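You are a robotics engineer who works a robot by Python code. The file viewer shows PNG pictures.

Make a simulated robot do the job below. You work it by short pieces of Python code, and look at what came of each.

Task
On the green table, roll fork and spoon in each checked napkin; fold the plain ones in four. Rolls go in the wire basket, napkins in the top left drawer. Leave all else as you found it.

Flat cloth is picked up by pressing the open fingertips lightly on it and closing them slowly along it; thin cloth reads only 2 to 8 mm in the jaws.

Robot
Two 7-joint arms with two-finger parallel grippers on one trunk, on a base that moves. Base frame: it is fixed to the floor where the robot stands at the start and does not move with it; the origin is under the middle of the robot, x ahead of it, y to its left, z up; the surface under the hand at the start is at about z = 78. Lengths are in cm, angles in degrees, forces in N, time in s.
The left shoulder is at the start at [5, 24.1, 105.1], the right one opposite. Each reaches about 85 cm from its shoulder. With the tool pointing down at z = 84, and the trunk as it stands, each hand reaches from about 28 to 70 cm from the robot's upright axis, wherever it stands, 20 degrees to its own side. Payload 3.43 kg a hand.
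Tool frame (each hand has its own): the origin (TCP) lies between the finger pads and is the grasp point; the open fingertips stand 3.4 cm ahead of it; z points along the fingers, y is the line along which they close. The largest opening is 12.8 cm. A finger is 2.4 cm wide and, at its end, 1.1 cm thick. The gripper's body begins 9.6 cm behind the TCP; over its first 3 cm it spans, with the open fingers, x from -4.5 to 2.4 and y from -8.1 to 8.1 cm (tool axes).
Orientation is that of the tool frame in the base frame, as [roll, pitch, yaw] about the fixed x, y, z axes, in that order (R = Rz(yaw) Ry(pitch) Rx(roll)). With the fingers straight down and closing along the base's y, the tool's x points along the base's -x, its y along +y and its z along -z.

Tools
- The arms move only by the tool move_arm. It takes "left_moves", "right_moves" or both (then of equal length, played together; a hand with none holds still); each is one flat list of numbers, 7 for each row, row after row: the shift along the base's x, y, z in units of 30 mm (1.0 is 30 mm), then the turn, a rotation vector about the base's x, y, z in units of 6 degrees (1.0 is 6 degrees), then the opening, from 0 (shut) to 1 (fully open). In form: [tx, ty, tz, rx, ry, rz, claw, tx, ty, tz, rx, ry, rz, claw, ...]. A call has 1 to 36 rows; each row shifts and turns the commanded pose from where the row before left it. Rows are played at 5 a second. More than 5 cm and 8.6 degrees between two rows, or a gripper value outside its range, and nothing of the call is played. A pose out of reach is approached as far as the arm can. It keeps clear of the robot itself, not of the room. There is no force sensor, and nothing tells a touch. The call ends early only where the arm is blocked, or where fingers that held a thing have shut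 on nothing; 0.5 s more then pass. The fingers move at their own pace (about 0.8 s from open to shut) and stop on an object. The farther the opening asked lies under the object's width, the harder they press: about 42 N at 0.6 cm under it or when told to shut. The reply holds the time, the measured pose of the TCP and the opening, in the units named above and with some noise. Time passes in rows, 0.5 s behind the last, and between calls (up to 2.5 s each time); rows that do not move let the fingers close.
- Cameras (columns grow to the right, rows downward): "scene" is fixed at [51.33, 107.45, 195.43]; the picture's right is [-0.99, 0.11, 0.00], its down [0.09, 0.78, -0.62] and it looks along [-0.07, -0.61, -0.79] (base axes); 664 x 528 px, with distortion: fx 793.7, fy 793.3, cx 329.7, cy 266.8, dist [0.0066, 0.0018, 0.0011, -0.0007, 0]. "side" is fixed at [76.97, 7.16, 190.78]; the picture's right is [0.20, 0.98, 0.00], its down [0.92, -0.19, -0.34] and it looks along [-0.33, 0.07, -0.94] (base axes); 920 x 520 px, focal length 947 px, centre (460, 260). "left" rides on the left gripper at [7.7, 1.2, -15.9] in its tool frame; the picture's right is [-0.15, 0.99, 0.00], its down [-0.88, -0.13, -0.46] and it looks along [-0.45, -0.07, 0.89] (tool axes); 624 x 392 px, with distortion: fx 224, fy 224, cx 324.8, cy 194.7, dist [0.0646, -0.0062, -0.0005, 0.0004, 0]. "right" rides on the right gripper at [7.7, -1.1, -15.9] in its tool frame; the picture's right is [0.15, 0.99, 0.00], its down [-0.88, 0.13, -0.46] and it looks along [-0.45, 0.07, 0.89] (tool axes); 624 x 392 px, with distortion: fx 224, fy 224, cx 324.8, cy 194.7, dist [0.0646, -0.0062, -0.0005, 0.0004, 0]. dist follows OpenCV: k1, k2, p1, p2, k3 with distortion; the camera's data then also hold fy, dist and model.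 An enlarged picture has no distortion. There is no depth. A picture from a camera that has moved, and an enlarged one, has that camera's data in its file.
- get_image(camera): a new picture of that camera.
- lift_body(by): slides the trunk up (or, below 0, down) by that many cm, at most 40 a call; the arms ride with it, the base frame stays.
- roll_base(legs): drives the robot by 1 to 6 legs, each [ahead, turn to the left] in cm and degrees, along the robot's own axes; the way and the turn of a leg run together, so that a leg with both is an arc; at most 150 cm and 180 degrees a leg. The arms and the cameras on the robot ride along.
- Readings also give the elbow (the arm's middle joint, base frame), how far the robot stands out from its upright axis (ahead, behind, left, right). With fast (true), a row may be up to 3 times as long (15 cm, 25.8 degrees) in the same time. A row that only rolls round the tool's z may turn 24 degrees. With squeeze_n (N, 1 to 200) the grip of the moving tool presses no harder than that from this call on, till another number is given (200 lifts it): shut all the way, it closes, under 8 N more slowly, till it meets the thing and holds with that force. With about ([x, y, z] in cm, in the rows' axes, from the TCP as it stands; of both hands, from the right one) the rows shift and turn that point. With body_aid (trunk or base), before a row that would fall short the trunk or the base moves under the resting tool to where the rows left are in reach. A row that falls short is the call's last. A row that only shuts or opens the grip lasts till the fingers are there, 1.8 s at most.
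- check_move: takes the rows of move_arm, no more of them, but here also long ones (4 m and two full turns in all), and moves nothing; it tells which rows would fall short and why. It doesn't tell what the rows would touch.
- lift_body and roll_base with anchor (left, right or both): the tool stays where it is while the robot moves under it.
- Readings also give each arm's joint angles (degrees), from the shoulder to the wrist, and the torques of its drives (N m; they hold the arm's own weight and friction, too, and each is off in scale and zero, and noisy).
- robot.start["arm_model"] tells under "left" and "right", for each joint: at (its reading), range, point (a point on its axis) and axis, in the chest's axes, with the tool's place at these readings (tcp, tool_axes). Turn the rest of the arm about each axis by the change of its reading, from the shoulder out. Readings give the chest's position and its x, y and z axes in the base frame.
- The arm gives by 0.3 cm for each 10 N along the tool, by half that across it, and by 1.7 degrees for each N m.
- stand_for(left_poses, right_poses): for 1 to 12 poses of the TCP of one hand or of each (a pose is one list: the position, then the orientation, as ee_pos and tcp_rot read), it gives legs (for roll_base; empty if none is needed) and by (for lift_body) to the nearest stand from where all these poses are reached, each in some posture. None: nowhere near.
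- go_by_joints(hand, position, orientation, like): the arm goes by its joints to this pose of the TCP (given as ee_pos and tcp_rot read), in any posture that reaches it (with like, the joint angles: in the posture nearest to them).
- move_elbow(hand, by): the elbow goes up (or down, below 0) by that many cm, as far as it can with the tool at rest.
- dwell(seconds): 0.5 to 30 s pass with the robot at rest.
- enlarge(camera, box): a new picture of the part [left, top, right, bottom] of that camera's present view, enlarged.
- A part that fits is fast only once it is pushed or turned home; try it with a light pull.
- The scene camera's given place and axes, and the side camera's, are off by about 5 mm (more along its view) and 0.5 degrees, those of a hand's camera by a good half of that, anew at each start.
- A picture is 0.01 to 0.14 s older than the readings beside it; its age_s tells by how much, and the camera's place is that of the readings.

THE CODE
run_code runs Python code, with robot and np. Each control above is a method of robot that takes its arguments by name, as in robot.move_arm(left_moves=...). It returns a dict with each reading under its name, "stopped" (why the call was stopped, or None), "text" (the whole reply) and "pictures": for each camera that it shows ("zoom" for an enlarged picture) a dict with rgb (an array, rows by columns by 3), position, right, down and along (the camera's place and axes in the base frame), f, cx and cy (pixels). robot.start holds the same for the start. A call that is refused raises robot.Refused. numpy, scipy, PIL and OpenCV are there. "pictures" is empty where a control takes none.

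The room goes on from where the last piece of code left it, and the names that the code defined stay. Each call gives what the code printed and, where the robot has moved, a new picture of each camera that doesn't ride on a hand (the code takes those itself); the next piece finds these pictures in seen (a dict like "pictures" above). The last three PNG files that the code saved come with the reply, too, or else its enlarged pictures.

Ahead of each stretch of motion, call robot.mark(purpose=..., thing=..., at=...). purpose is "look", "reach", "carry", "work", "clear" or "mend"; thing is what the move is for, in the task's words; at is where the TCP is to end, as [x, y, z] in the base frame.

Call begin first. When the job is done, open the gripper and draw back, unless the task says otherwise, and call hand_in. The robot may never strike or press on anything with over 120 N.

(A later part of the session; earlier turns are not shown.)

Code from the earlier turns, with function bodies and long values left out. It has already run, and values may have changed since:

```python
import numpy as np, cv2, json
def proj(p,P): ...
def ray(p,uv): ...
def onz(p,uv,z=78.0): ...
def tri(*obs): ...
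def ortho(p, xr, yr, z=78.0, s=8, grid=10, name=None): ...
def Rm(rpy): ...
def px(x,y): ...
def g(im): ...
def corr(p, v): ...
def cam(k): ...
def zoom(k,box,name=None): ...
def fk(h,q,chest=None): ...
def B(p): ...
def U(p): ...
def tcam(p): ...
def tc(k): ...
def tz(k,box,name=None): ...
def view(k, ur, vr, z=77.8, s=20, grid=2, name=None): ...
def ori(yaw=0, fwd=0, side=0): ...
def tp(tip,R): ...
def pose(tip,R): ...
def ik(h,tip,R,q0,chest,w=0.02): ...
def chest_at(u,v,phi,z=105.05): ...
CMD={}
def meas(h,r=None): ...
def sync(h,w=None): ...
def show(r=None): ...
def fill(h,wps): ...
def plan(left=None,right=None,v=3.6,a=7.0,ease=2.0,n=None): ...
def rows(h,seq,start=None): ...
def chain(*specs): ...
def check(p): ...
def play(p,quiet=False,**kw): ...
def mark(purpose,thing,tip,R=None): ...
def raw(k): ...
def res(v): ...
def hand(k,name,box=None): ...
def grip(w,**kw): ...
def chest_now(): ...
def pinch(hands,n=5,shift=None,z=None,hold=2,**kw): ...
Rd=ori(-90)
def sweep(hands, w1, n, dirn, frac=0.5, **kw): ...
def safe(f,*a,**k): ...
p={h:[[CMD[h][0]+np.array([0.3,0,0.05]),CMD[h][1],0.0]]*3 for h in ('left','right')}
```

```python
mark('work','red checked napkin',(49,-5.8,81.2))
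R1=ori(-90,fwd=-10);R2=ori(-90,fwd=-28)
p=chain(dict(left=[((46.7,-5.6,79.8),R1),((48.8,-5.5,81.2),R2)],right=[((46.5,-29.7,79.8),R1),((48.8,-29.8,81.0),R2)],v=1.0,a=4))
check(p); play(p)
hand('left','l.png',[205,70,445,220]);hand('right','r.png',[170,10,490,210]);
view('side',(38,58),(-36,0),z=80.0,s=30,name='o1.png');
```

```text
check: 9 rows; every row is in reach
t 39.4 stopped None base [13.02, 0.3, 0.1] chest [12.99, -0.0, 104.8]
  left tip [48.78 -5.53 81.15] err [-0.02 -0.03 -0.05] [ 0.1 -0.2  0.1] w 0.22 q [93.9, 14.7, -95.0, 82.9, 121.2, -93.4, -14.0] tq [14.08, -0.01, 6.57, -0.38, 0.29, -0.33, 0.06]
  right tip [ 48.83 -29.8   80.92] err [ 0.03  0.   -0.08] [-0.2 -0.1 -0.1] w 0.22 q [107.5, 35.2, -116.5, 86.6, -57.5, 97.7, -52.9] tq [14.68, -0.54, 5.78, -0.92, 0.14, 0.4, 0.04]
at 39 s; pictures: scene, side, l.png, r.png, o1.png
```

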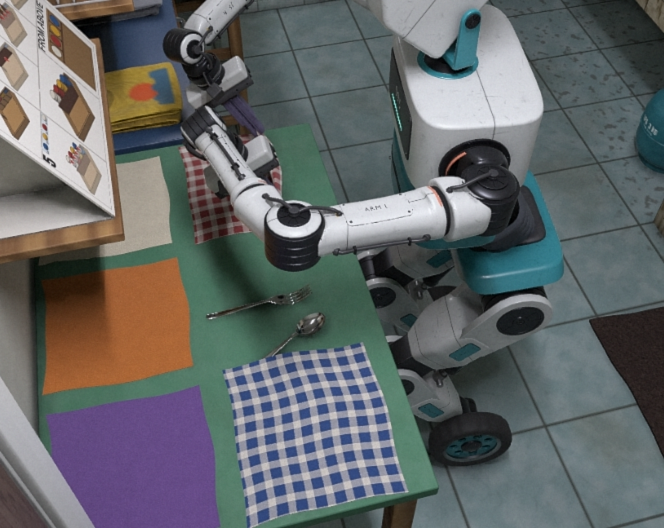

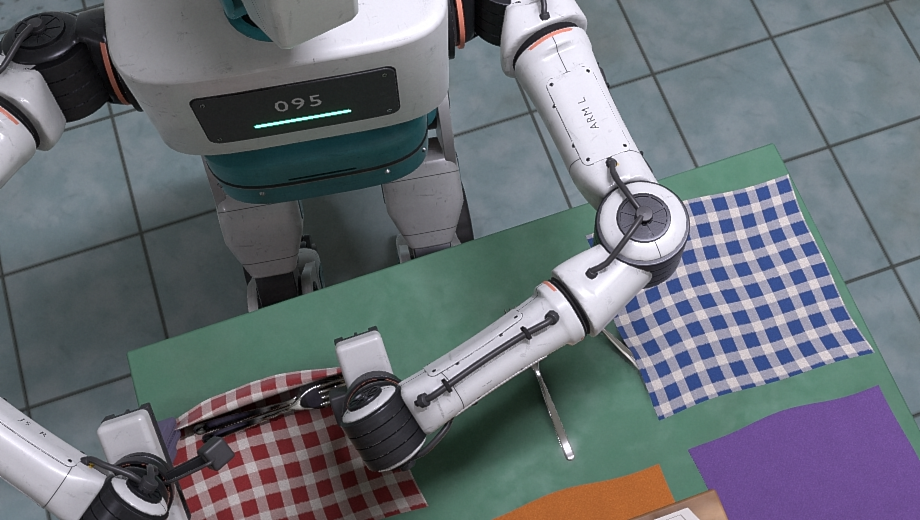

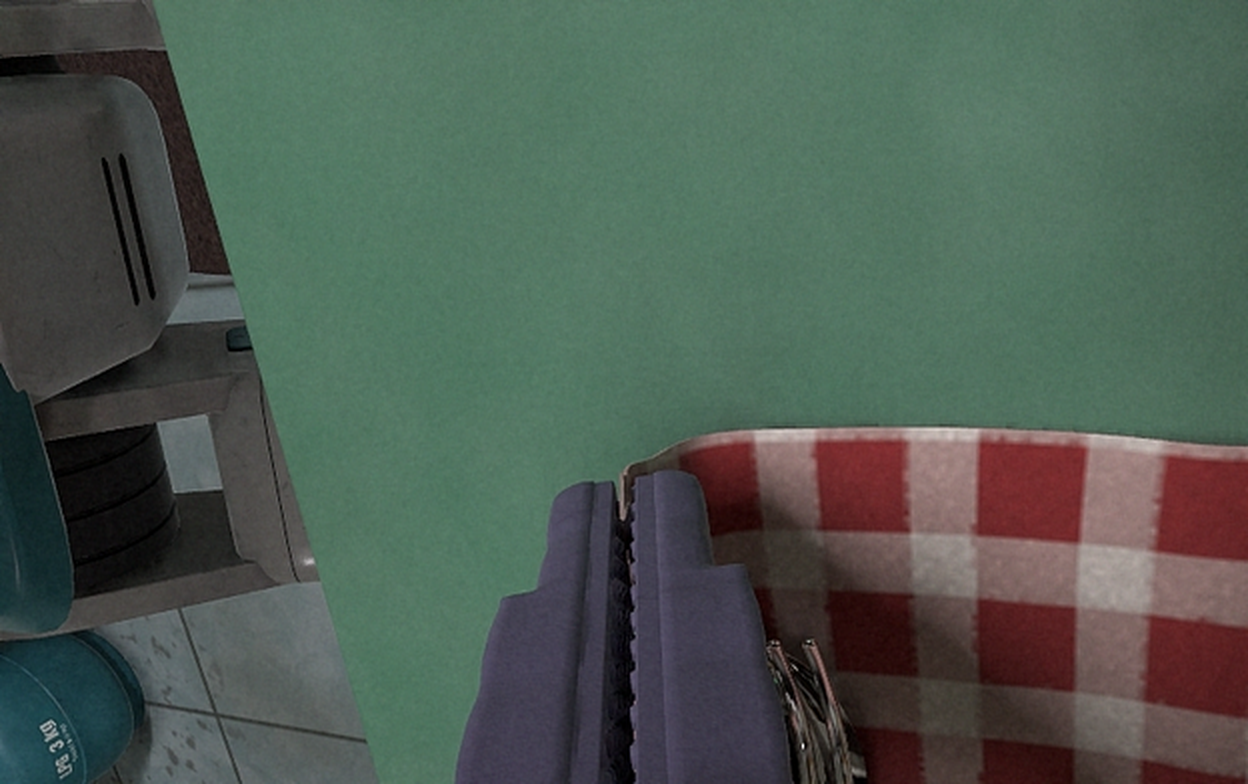

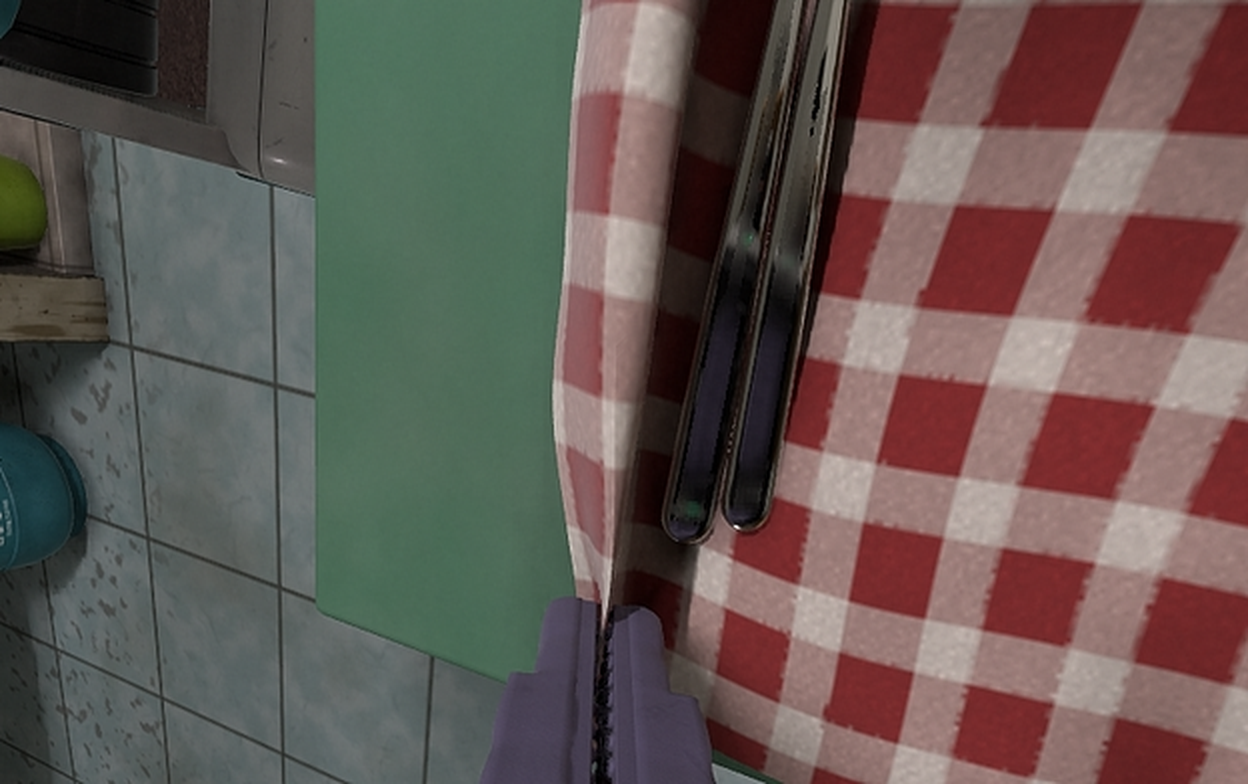

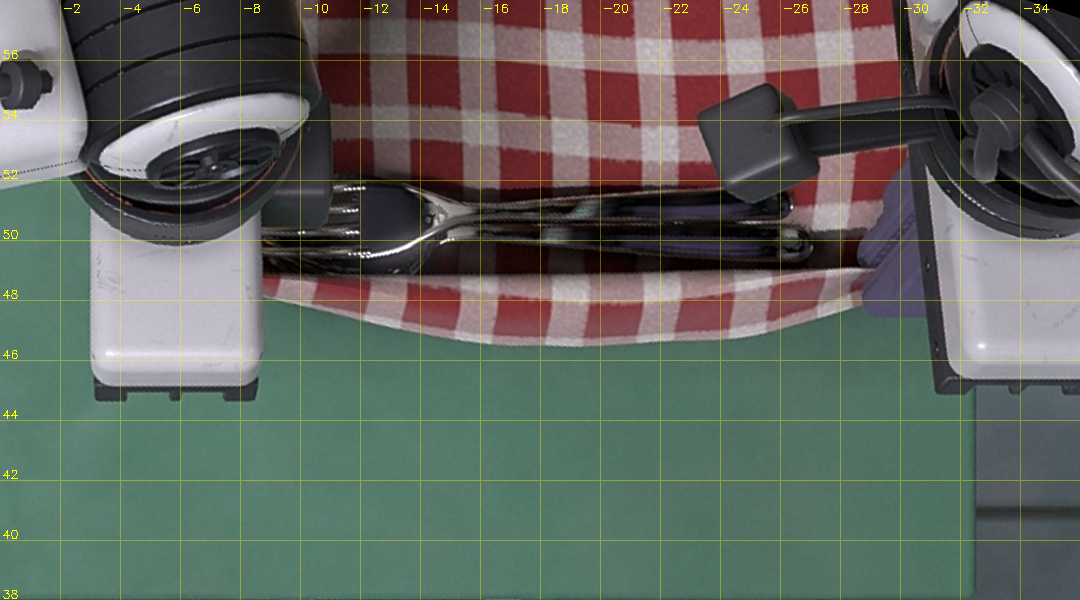

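```python
mark('work','red checked napkin',(53.2,-5.5,80.8))
R1=ori(-90,fwd=-32);R2=ori(-90,fwd=-35)
p=chain(dict(left=[((51,-5.4,81.8),R1),((53.2,-5.4,81.2),R2)],right=[((51,-29.9,81.3),R1),((53.2,-29.9,80.6),R2)],v=0.9,a=4))
check(p); play(p)
hand('left','l.png',[205,70,445,220]);hand('right','r.png',[170,10,490,210]);
view('side',(42,62),(-36,0),z=80.0,s=30,name='o1.png');
```

```text
check: 8 rows; every row is in reach
t 41.5 stopped None base [13.02, 0.3, 0.1] chest [13.0, -0.0, 104.8]
  left tip [53.22 -5.44 81.22] err [ 0.02 -0.04  0.02] [ 0.  -0.1  0.2] w 0.22 q [90.6, 8.6, -94.1, 61.3, 123.3, -103.5, -26.4] tq [15.66, 0.97, 5.56, -0.33, 0.22, -0.67, 0.06]
  right tip [ 53.26 -29.89  80.51] err [ 0.06  0.01 -0.09] [-0.  -0.4 -0.1] w 0.22 q [100.7, 23.6, -116.0, 62.3, -55.5, 107.2, -63.5] tq [16.65, 0.39, 4.82, -1.2, -0.08, 0.68, 0.02]
at 41 s; pictures: scene, side, l.png, r.png, o1.png
```

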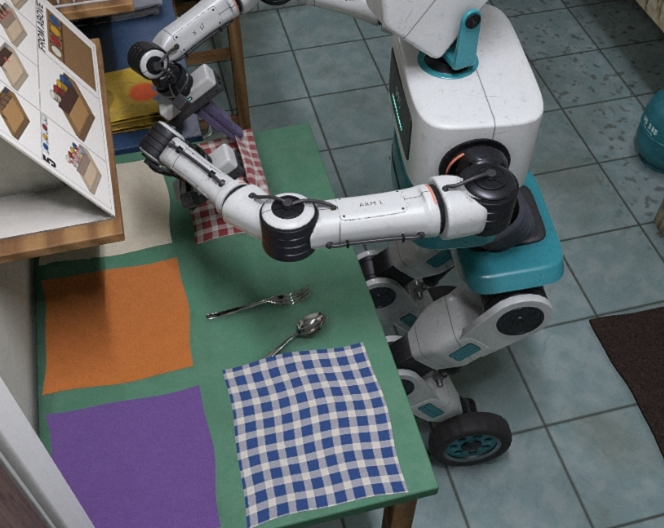

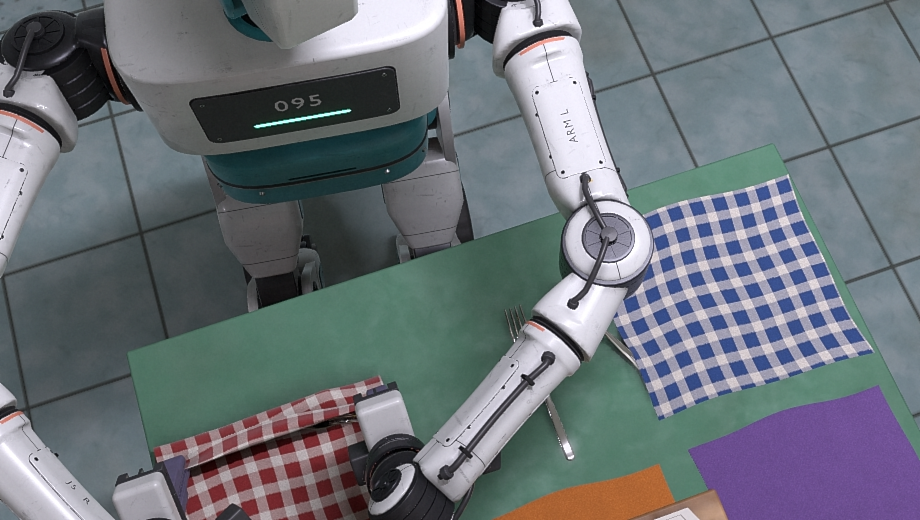

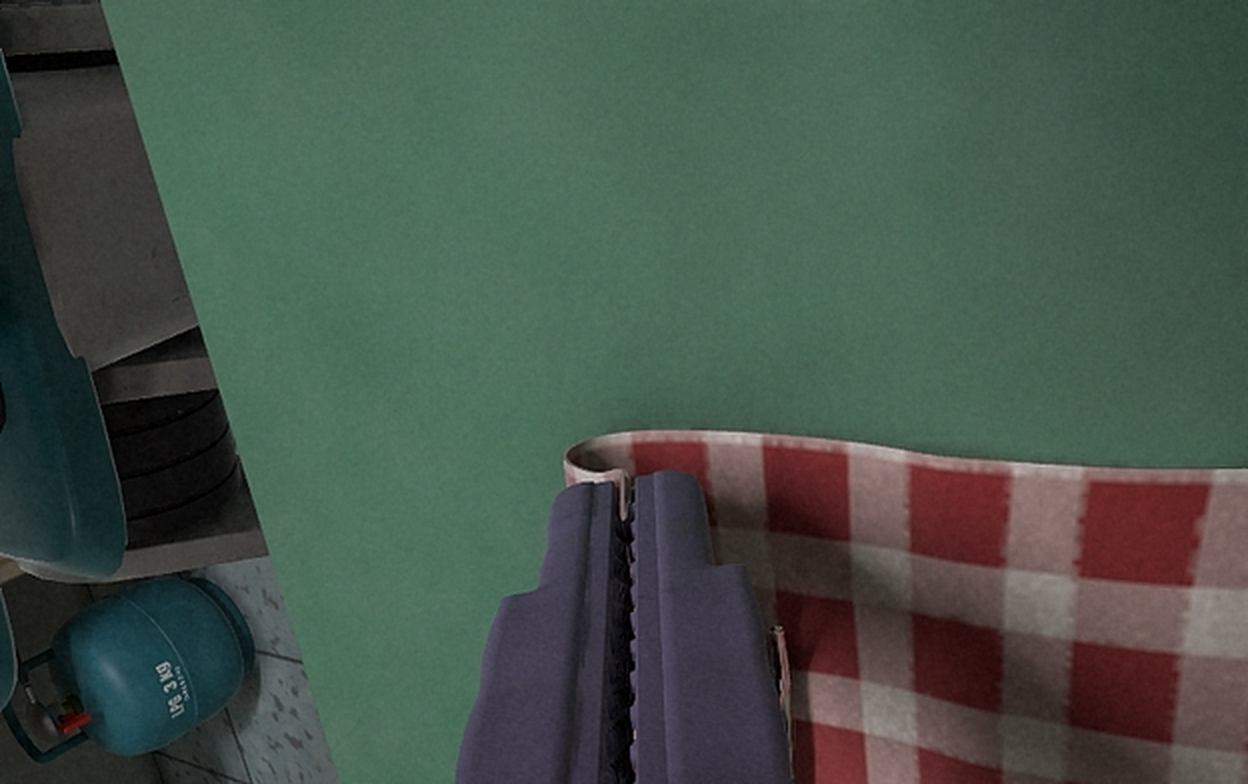

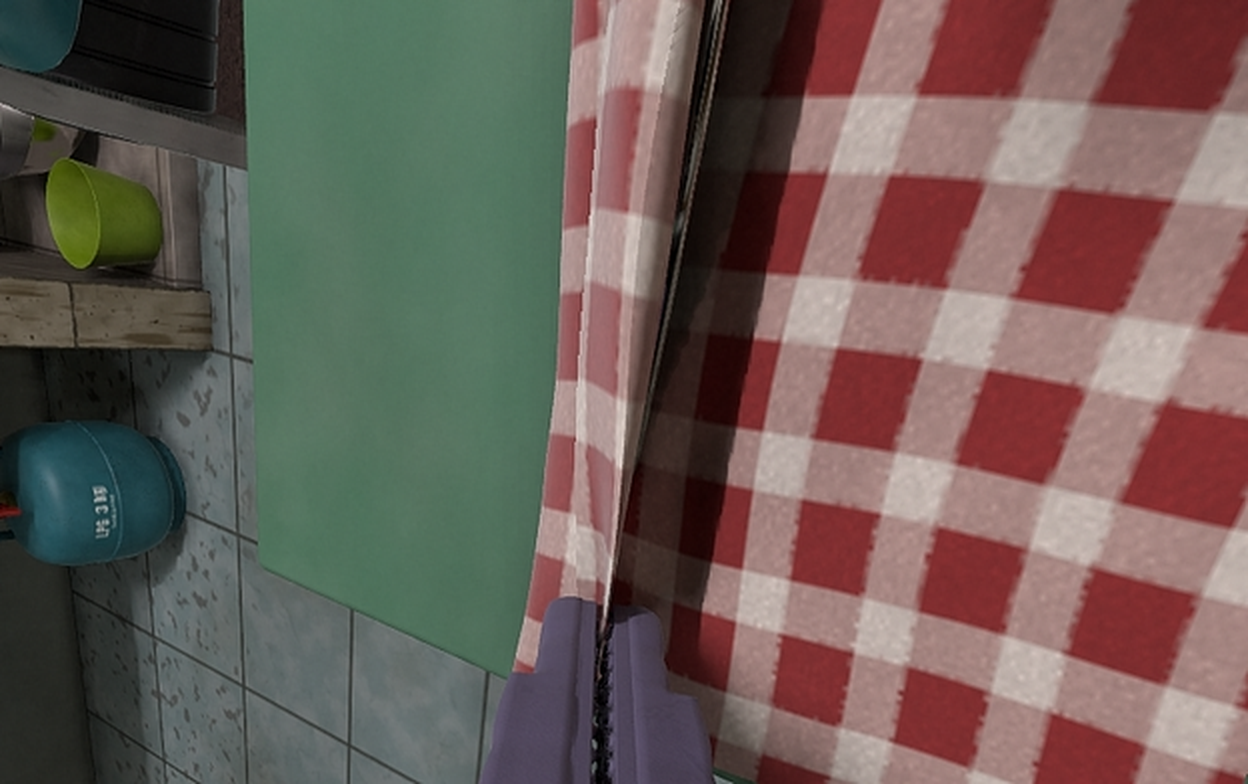

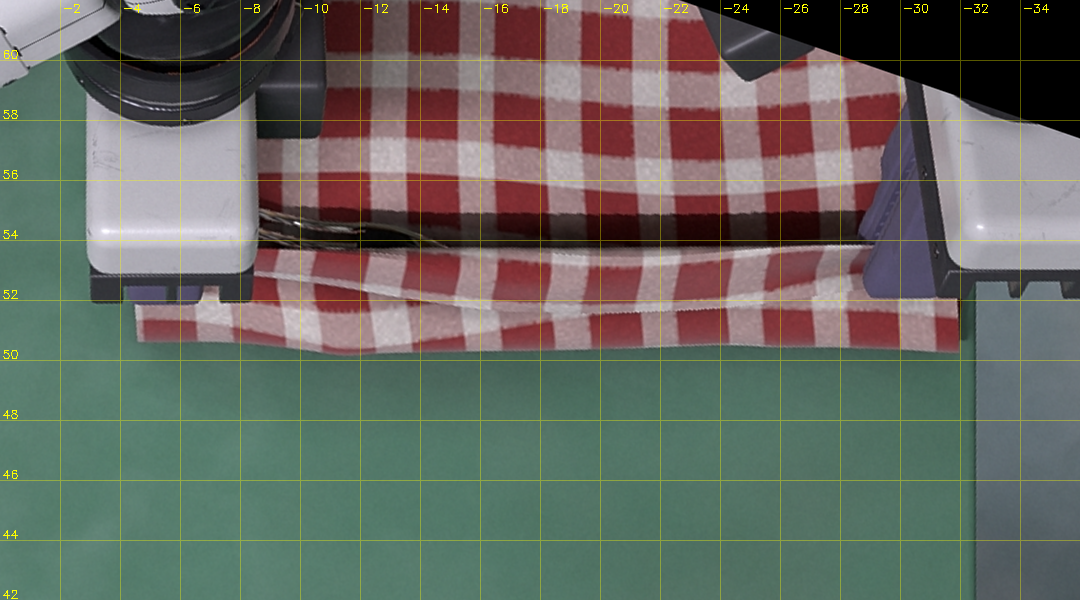

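```python
mark('clear','red checked napkin',(53.4,-5.4,81.4))
play(chain(dict(left=[((53.3,-5.4,81.3),None,2.2),((53.4,-5.4,81.5),None,4.4)],right=[((53.3,-29.9,80.7),None,2.2),((53.4,-29.9,80.9),None,4.4)],n=3)))
hand('left','l.png',[205,70,445,220]);hand('right','r.png',[170,10,490,210]);
view('side',(42,62),(-36,0),z=80.0,s=30,name='o1.png');
```

```text
t 42.6 stopped None base [13.02, 0.3, 0.1] chest [13.0, -0.0, 104.8]
  left tip [53.45 -5.36 81.49] err [ 0.05  0.04 -0.01] [-0.  -0.1 -0.1] w 4.43 q [90.8, 8.4, -93.9, 60.5, 123.3, -104.1, -26.9] tq [15.43, 0.13, 6.1, -0.59, 0.44, -0.42, -0.02]
  right tip [ 53.47 -29.86  80.83] err [ 0.07  0.04 -0.07] [ 0.2  0.1 -0.2] w 4.43 q [100.6, 22.9, -115.8, 60.7, -55.3, 108.2, -64.1] tq [16.3, -0.68, 5.03, -1.33, 0.29, 0.55, -0.03]
at 43 s; pictures: scene, side, l.png, r.png, o1.png
```

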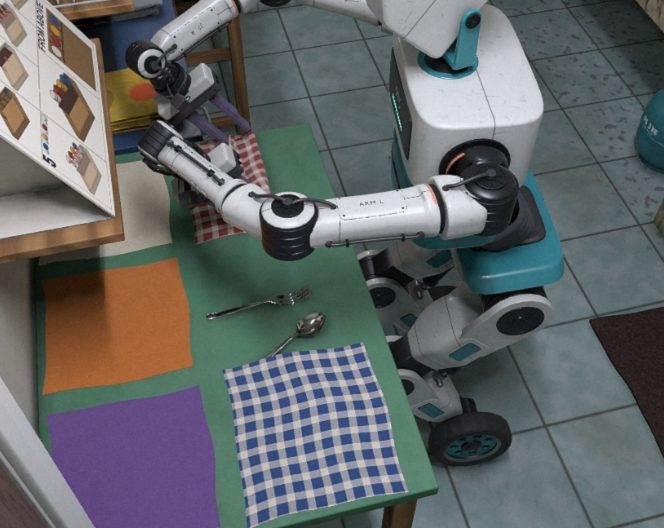

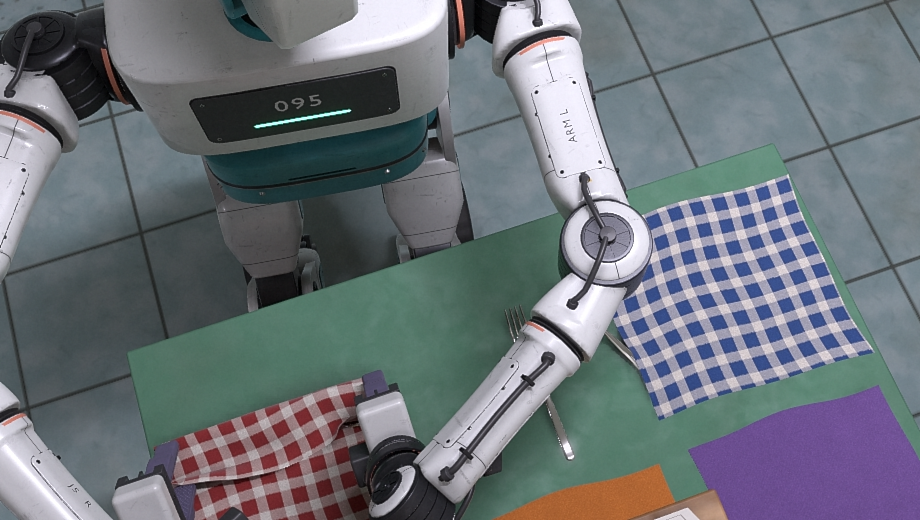

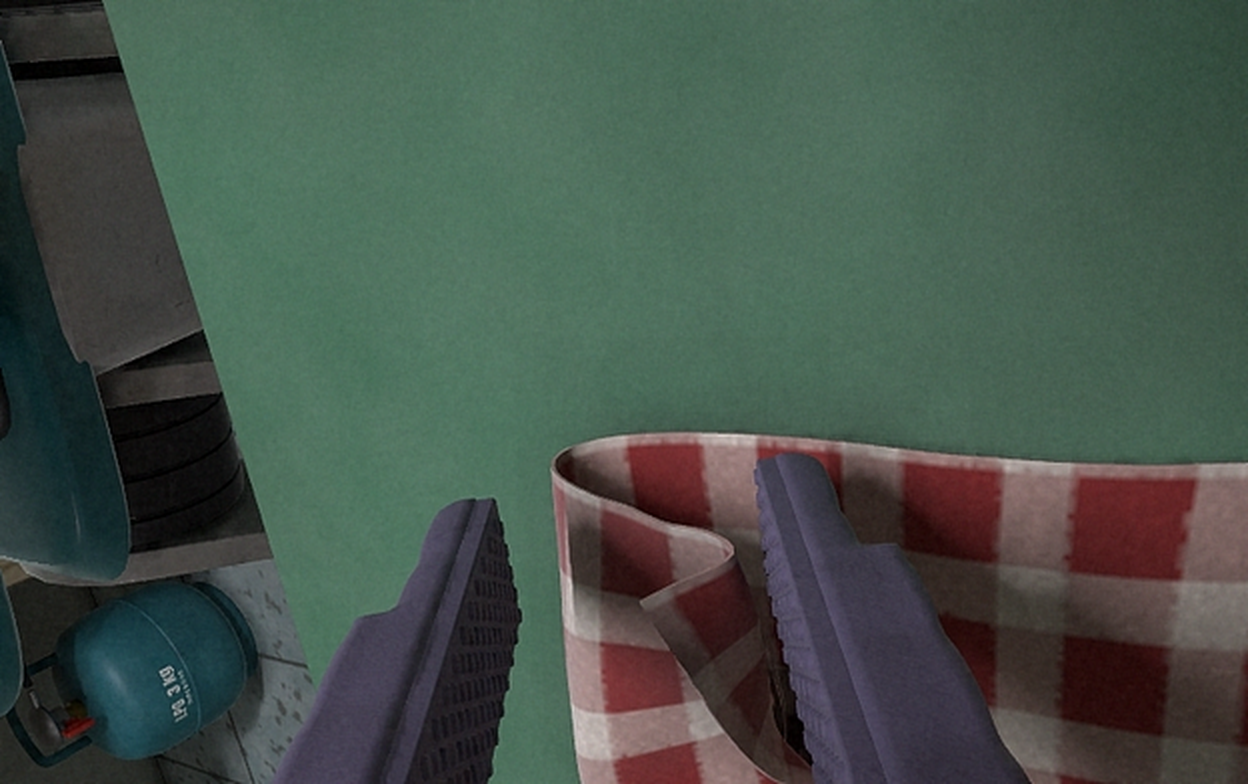

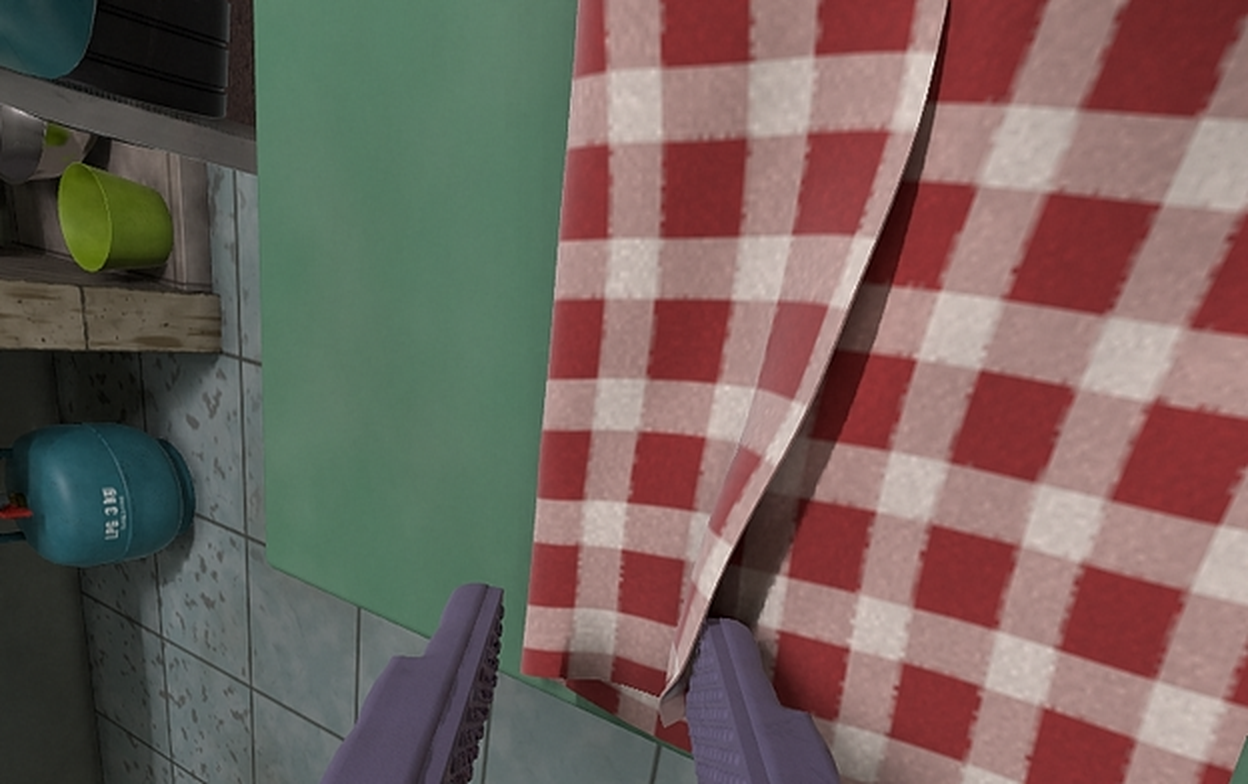

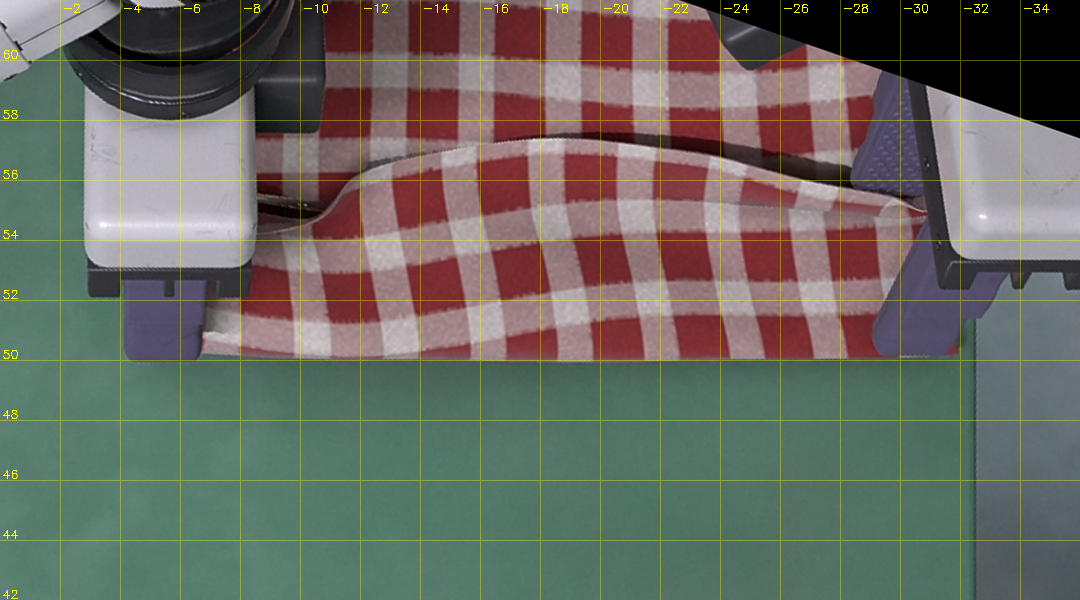

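```python
mark('reach','red checked napkin',(65,-6,78))
p=chain(dict(left=[((56,-5.8,80.7),ori(-90,fwd=-22)),((60.5,-6,80.5),ori(-90,fwd=-9)),((65,-6,81),Rd,4.6)],right=[((56,-29.9,80.3),ori(-90,fwd=-22)),((60.5,-29.8,80.3),ori(-90,fwd=-9)),((64.6,-29.8,81),Rd,4.6)],v=2.2,a=6))
check(p); play(p)
ortho(tc('left'),(46,74),(-20,4),z=78.1,s=28,grid=2,name='l.png');ortho(tc('right'),(46,74),(-38,-8),z=78.1,s=28,grid=2,name='r.png');
view('side',(42,68),(-36,0),z=79.0,s=28,name='o1.png');
```

```text
check: 9 rows; every row is in reach
t 45.0 stopped None base [13.02, 0.3, 0.1] chest [13.0, -0.01, 105.01]
  left tip [65.01 -5.97 80.96] err [ 0.01  0.03 -0.04] [-0.2  0.2 -0.1] w 4.43 q [98.9, 11.1, -98.5, 71.8, 100.7, -86.2, -22.4] tq [15.29, 1.04, 6.4, -0.9, -0.04, 0.03, 0.05]
  right tip [ 64.66 -29.71  80.99] err [ 0.06  0.09 -0.01] [-0.1  0.1 -0.1] w 4.43 q [108.0, 30.5, -114.4, 76.3, -71.2, 79.8, -57.1] tq [15.02, -0.71, 6.16, -1.36, 0.0, -0.07, 0.03]
at 45 s; pictures: scene, side, l.png, r.png, o1.png
```

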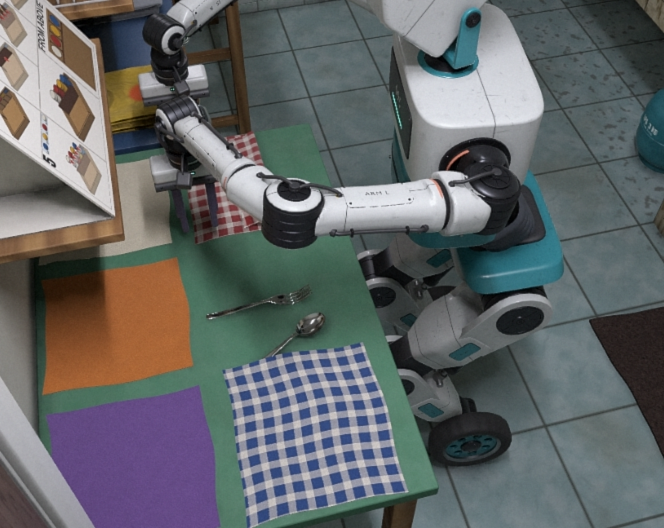

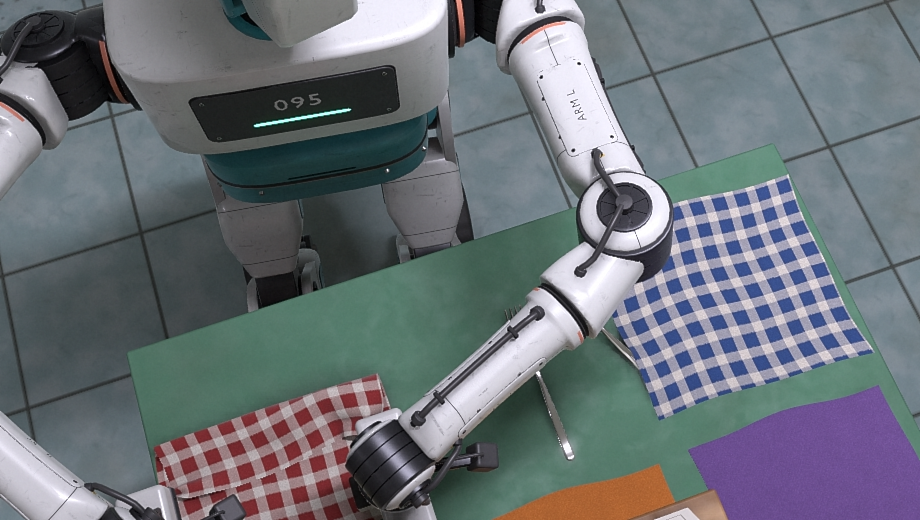

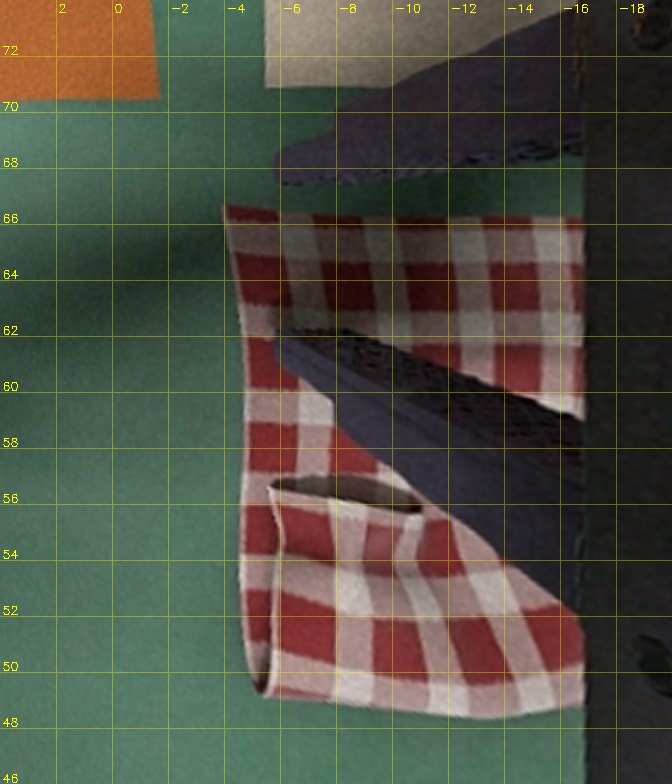

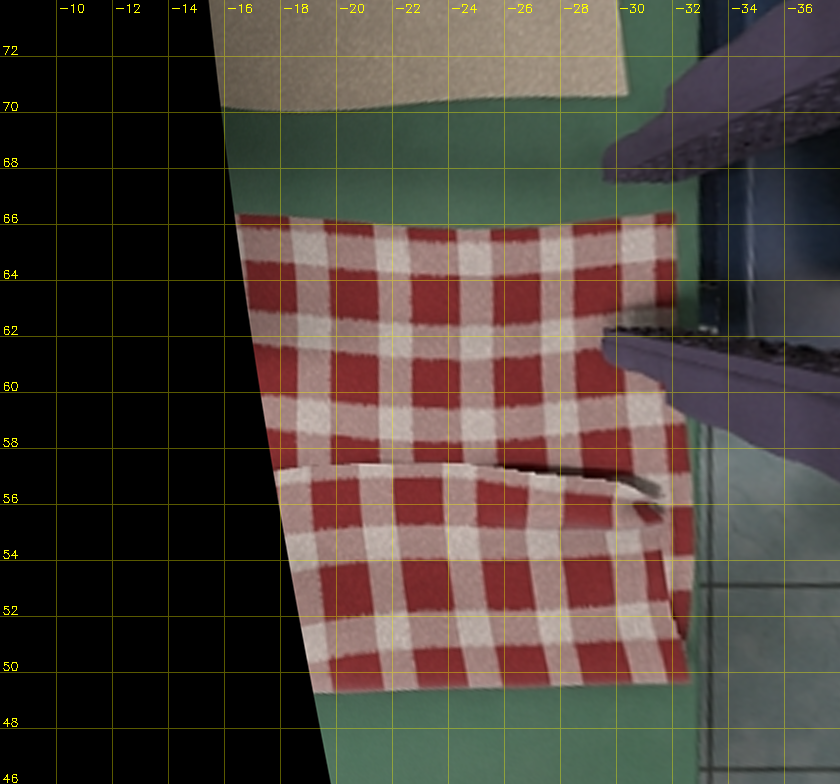

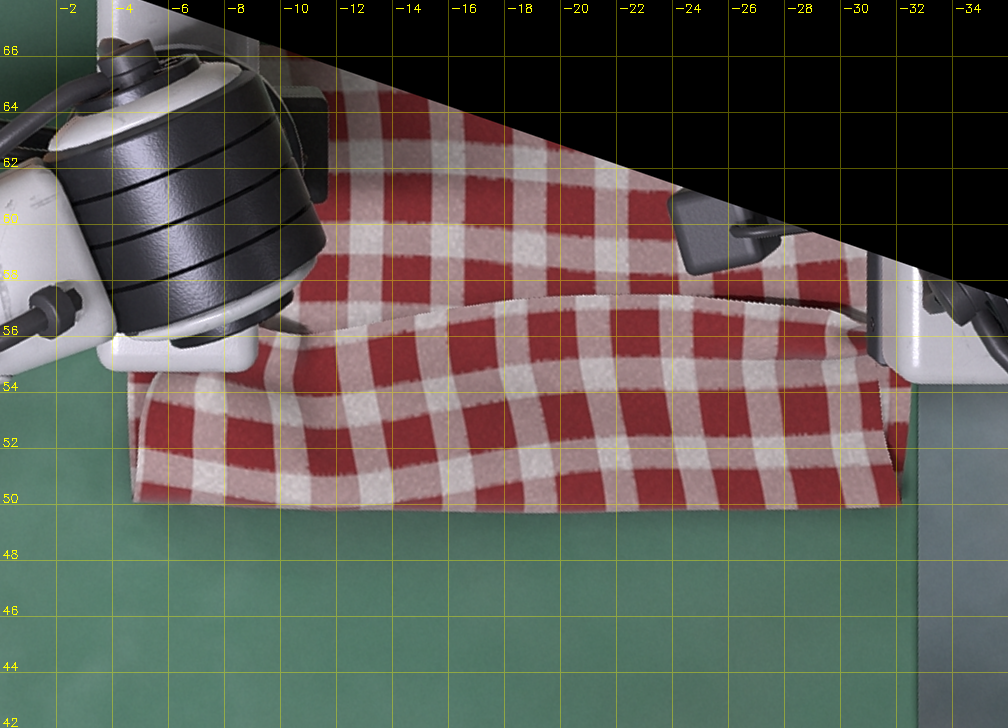

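```python
def scoop(hands,dirn,n=7,frac=0.42,sq=20,**kw):
    p={}
    for h in hands:
        t,R,w=CMD[h]; d=np.asarray(dirn[h] if isinstance(dirn,dict) else dirn,float)
        W=list(np.linspace(w,1.3,n))[1:]+[0,0,0]; Wl=[w]+W[:-1]
        p[h]=[[t+d*(w-(0.5*a+0.5*b))*frac+np.array([0,0,0.05 if a==0 else 0]),R,a] for a,b in zip(W,Wl)]
    return play(p,squeeze_n=sq,**kw)
mark('reach','red checked napkin',(64.7,-6,78))
play(chain(dict(left=[((64.7,-6.1,77.9),)],right=[((64.5,-29.8,77.93),)],v=1.2)))
mark('work','red checked napkin',(62.8,-6,78))
scoop(['left','right'],(-1,0,0))
hand('left','l.png',[205,70,445,220]);hand('right','r.png',[170,10,490,210]);
```

```text
t 46.5 stopped None base [13.02, 0.3, 0.1] chest [12.94, 0.01, 104.95]
  left tip [64.74 -6.11 78.08] err [ 0.04 -0.01  0.18] [-0.2  0.2 -0.1] w 4.43 q [97.1, 10.8, -101.1, 72.4, 100.0, -82.8, -21.8] tq [13.44, -0.48, 5.34, -0.56, 0.01, -0.08, 0.05]
  right tip [ 64.54 -29.71  78.12] err [0.04 0.09 0.19] [-0.1  0.2 -0.1] w 4.46 q [105.2, 30.5, -115.1, 76.6, -72.8, 77.0, -56.6] tq [13.18, -1.6, 5.28, -1.27, 0.09, -0.24, -0.04]
t 48.8 stopped None base [13.01, 0.3, 0.1] chest [12.91, -0.0, 105.08]
  left tip [62.69 -6.17 78.09] err [-0.08 -0.07  0.14] [ 0.   0.1 -0.1] w 0.9 q [97.5, 12.1, -101.0, 78.0, 99.3, -82.5, -17.5] tq [13.69, 1.3, 5.39, -1.24, -0.58, 0.28, 0.05]
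  right tip [ 62.61 -29.69  78.14] err [0.04 0.11 0.16] [ 0.  -0.1 -0. ] w 0.22 q [107.2, 33.3, -116.9, 83.1, -73.2, 75.2, -53.8] tq [13.62, -1.79, 5.35, -1.08, -0.07, -0.37, 0.04]
at 49 s; pictures: scene, side, l.png, r.png
```

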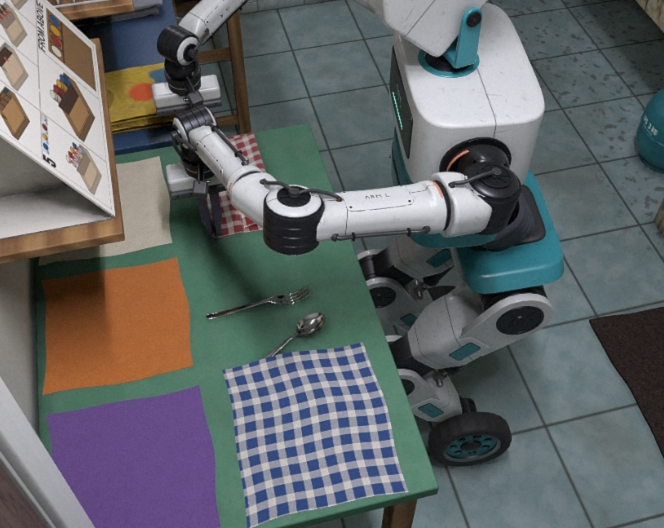

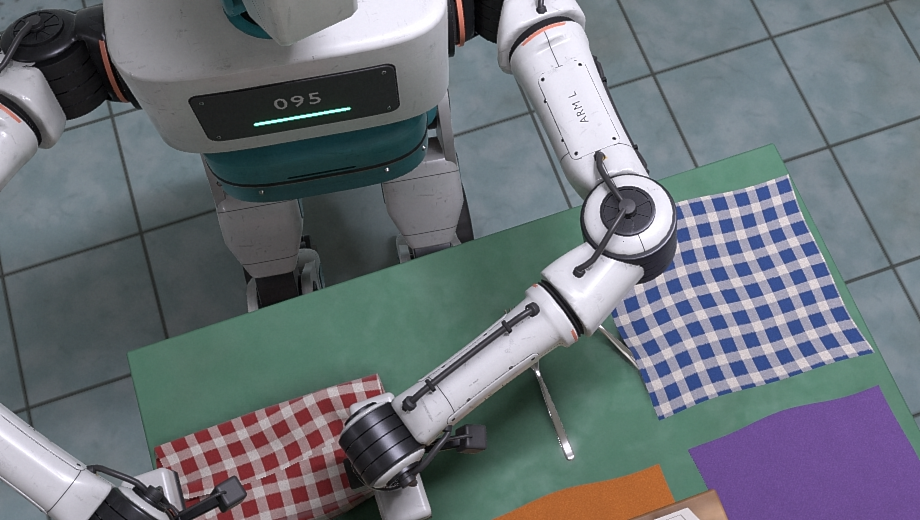

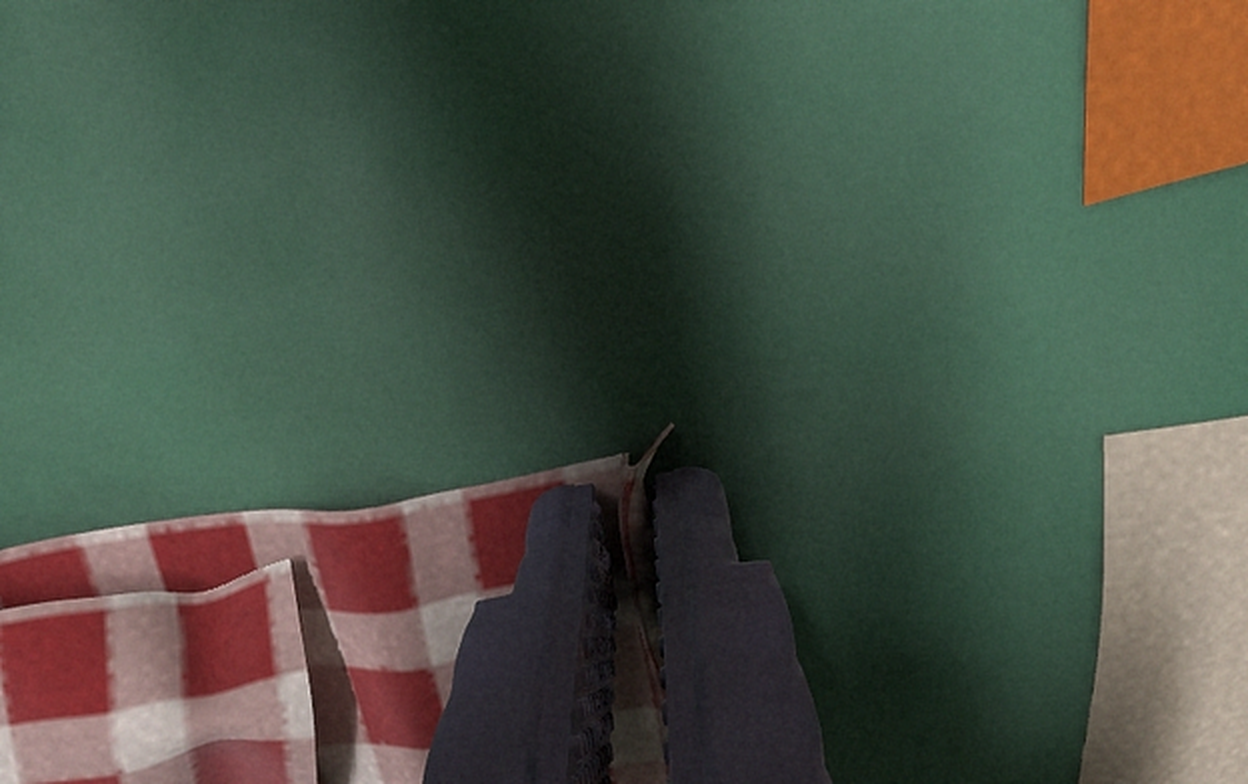

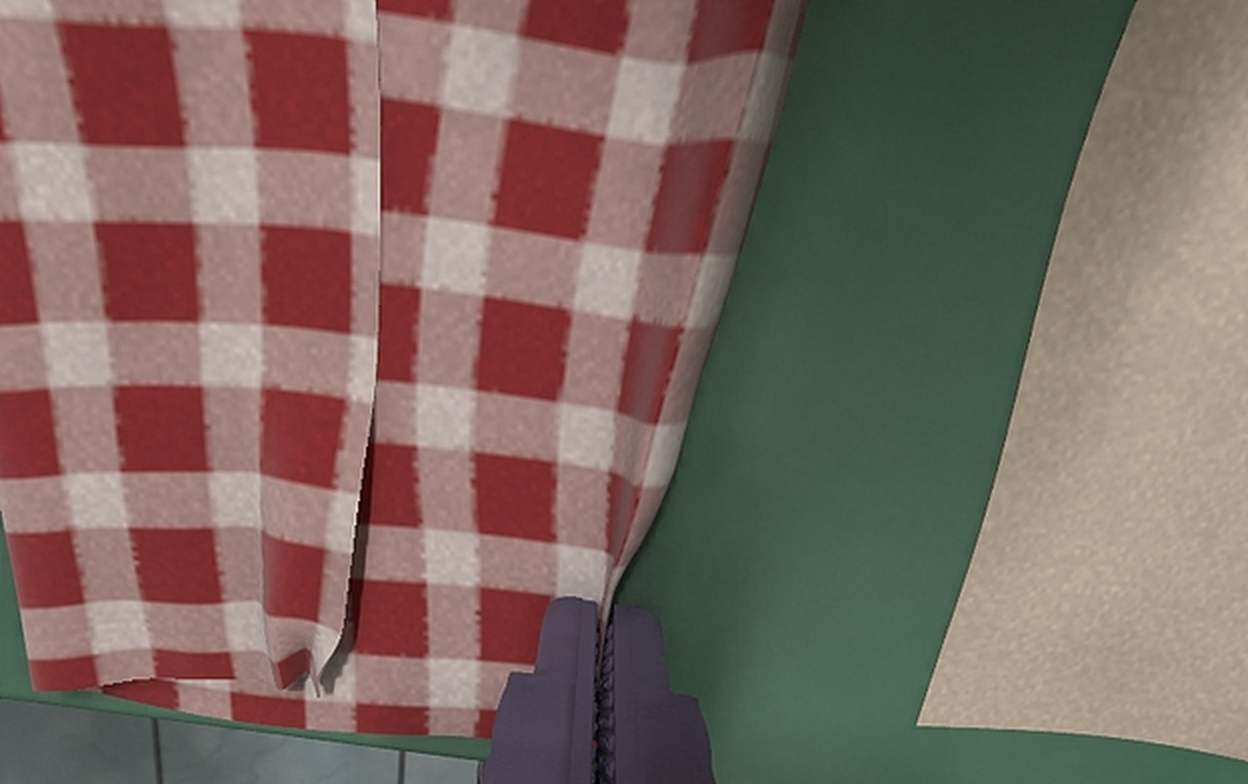

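```python
grip({'left':0.0},squeeze_n=30)
hand('left','l.png',[265,130,385,205]);
```

```text
t 49.8 stopped None base [13.02, 0.3, 0.1] chest [12.92, -0.0, 105.08]
  left tip [62.72 -6.15 78.09] err [-0.05 -0.05  0.14] [-0.1  0.3 -0.1] w 0.22 q [97.4, 12.1, -100.9, 77.8, 99.4, -82.5, -17.8] tq [12.96, 0.93, 5.42, -1.73, -0.4, 0.06, -0.09]
  right tip [ 62.62 -29.69  78.14] err [0.05 0.11 0.16] [-0.1  0.  -0. ] w 0.22 q [107.2, 33.2, -116.9, 83.0, -73.2, 75.4, -53.8] tq [13.4, -1.39, 5.66, -1.19, -0.18, -0.51, -0.02]
at 50 s; pictures: scene, side, l.png
```

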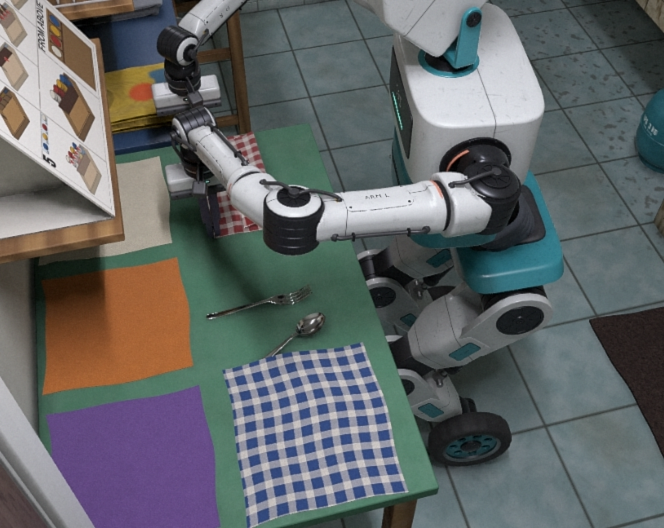

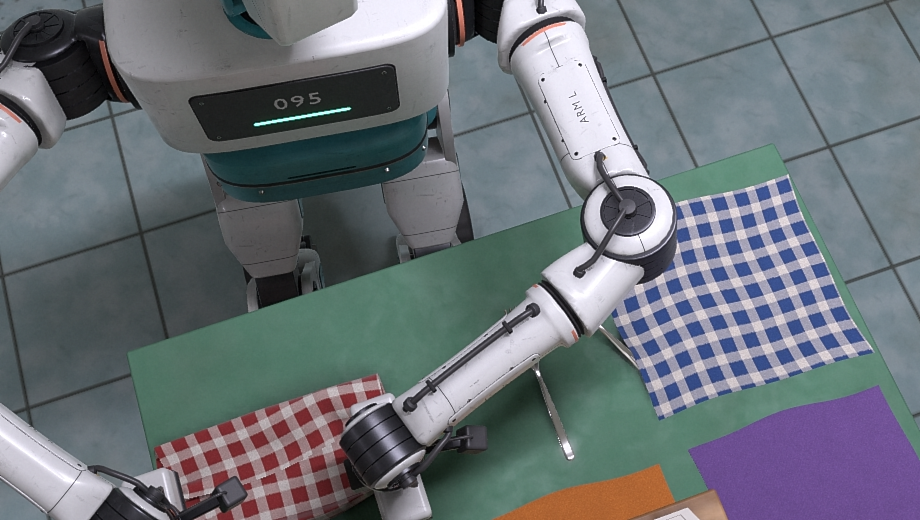

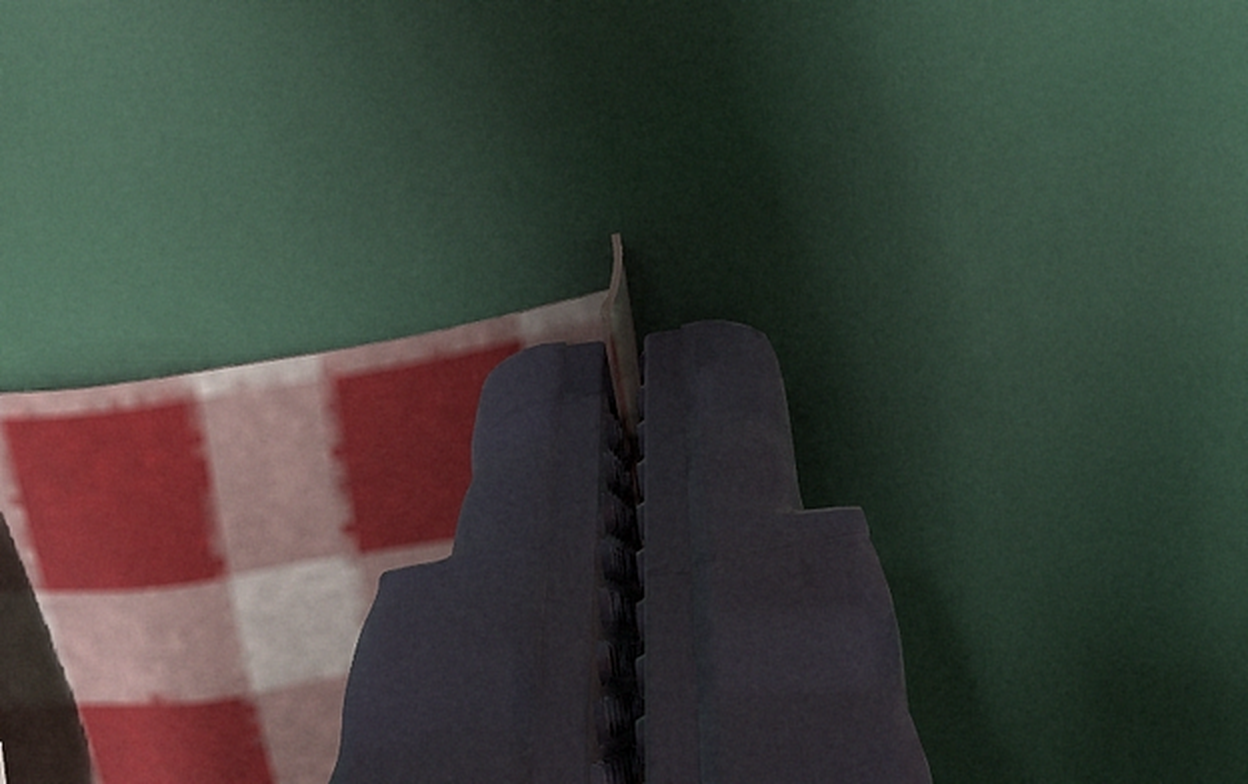

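```python
mark('work','red checked napkin',(50,-6,81.6))
def both(seq,vl,vr):
    return dict(left=[((u,vl,z),ori(-90,fwd=f)) for u,z,f in seq],right=[((u,vr,z),ori(-90,fwd=f)) for u,z,f in seq])
p=chain(dict(**both([(60.8,80.6,4),(57,83.0,10),(53,83.0,17),(50.3,82.0,22)],-5.9,-30.0),v=1.4,a=5))
check(p); play(p)
hand('left','l.png',[205,70,445,220]);hand('right','r.png',[170,10,490,210]);
view('side',(42,62),(-36,0),z=80.0,s=30,name='o1.png');
```

```text
check: 14 rows; every row is in reach
t 52.9 stopped None base [13.02, 0.3, 0.1] chest [13.0, 0.0, 105.04]
  left tip [50.35 -5.94 82.  ] err [ 0.05 -0.04 -0.  ] [-0.1  0.1 -0. ] w 0.22 q [111.1, 10.5, -102.7, 121.4, 83.8, -82.1, 28.9] tq [10.52, 1.34, 4.88, -1.56, -0.07, -0.9, 0.03]
  right tip [ 50.42 -29.87  81.94] err [ 0.12  0.13 -0.06] [ 0.1  0.1 -0.1] w 0.22 q [122.9, 62.5, -121.5, 136.8, -101.7, 68.7, -22.6] tq [7.96, -2.37, 5.0, -1.05, -0.7, 0.42, -0.04]
at 53 s; pictures: scene, side, l.png, r.png, o1.png
```

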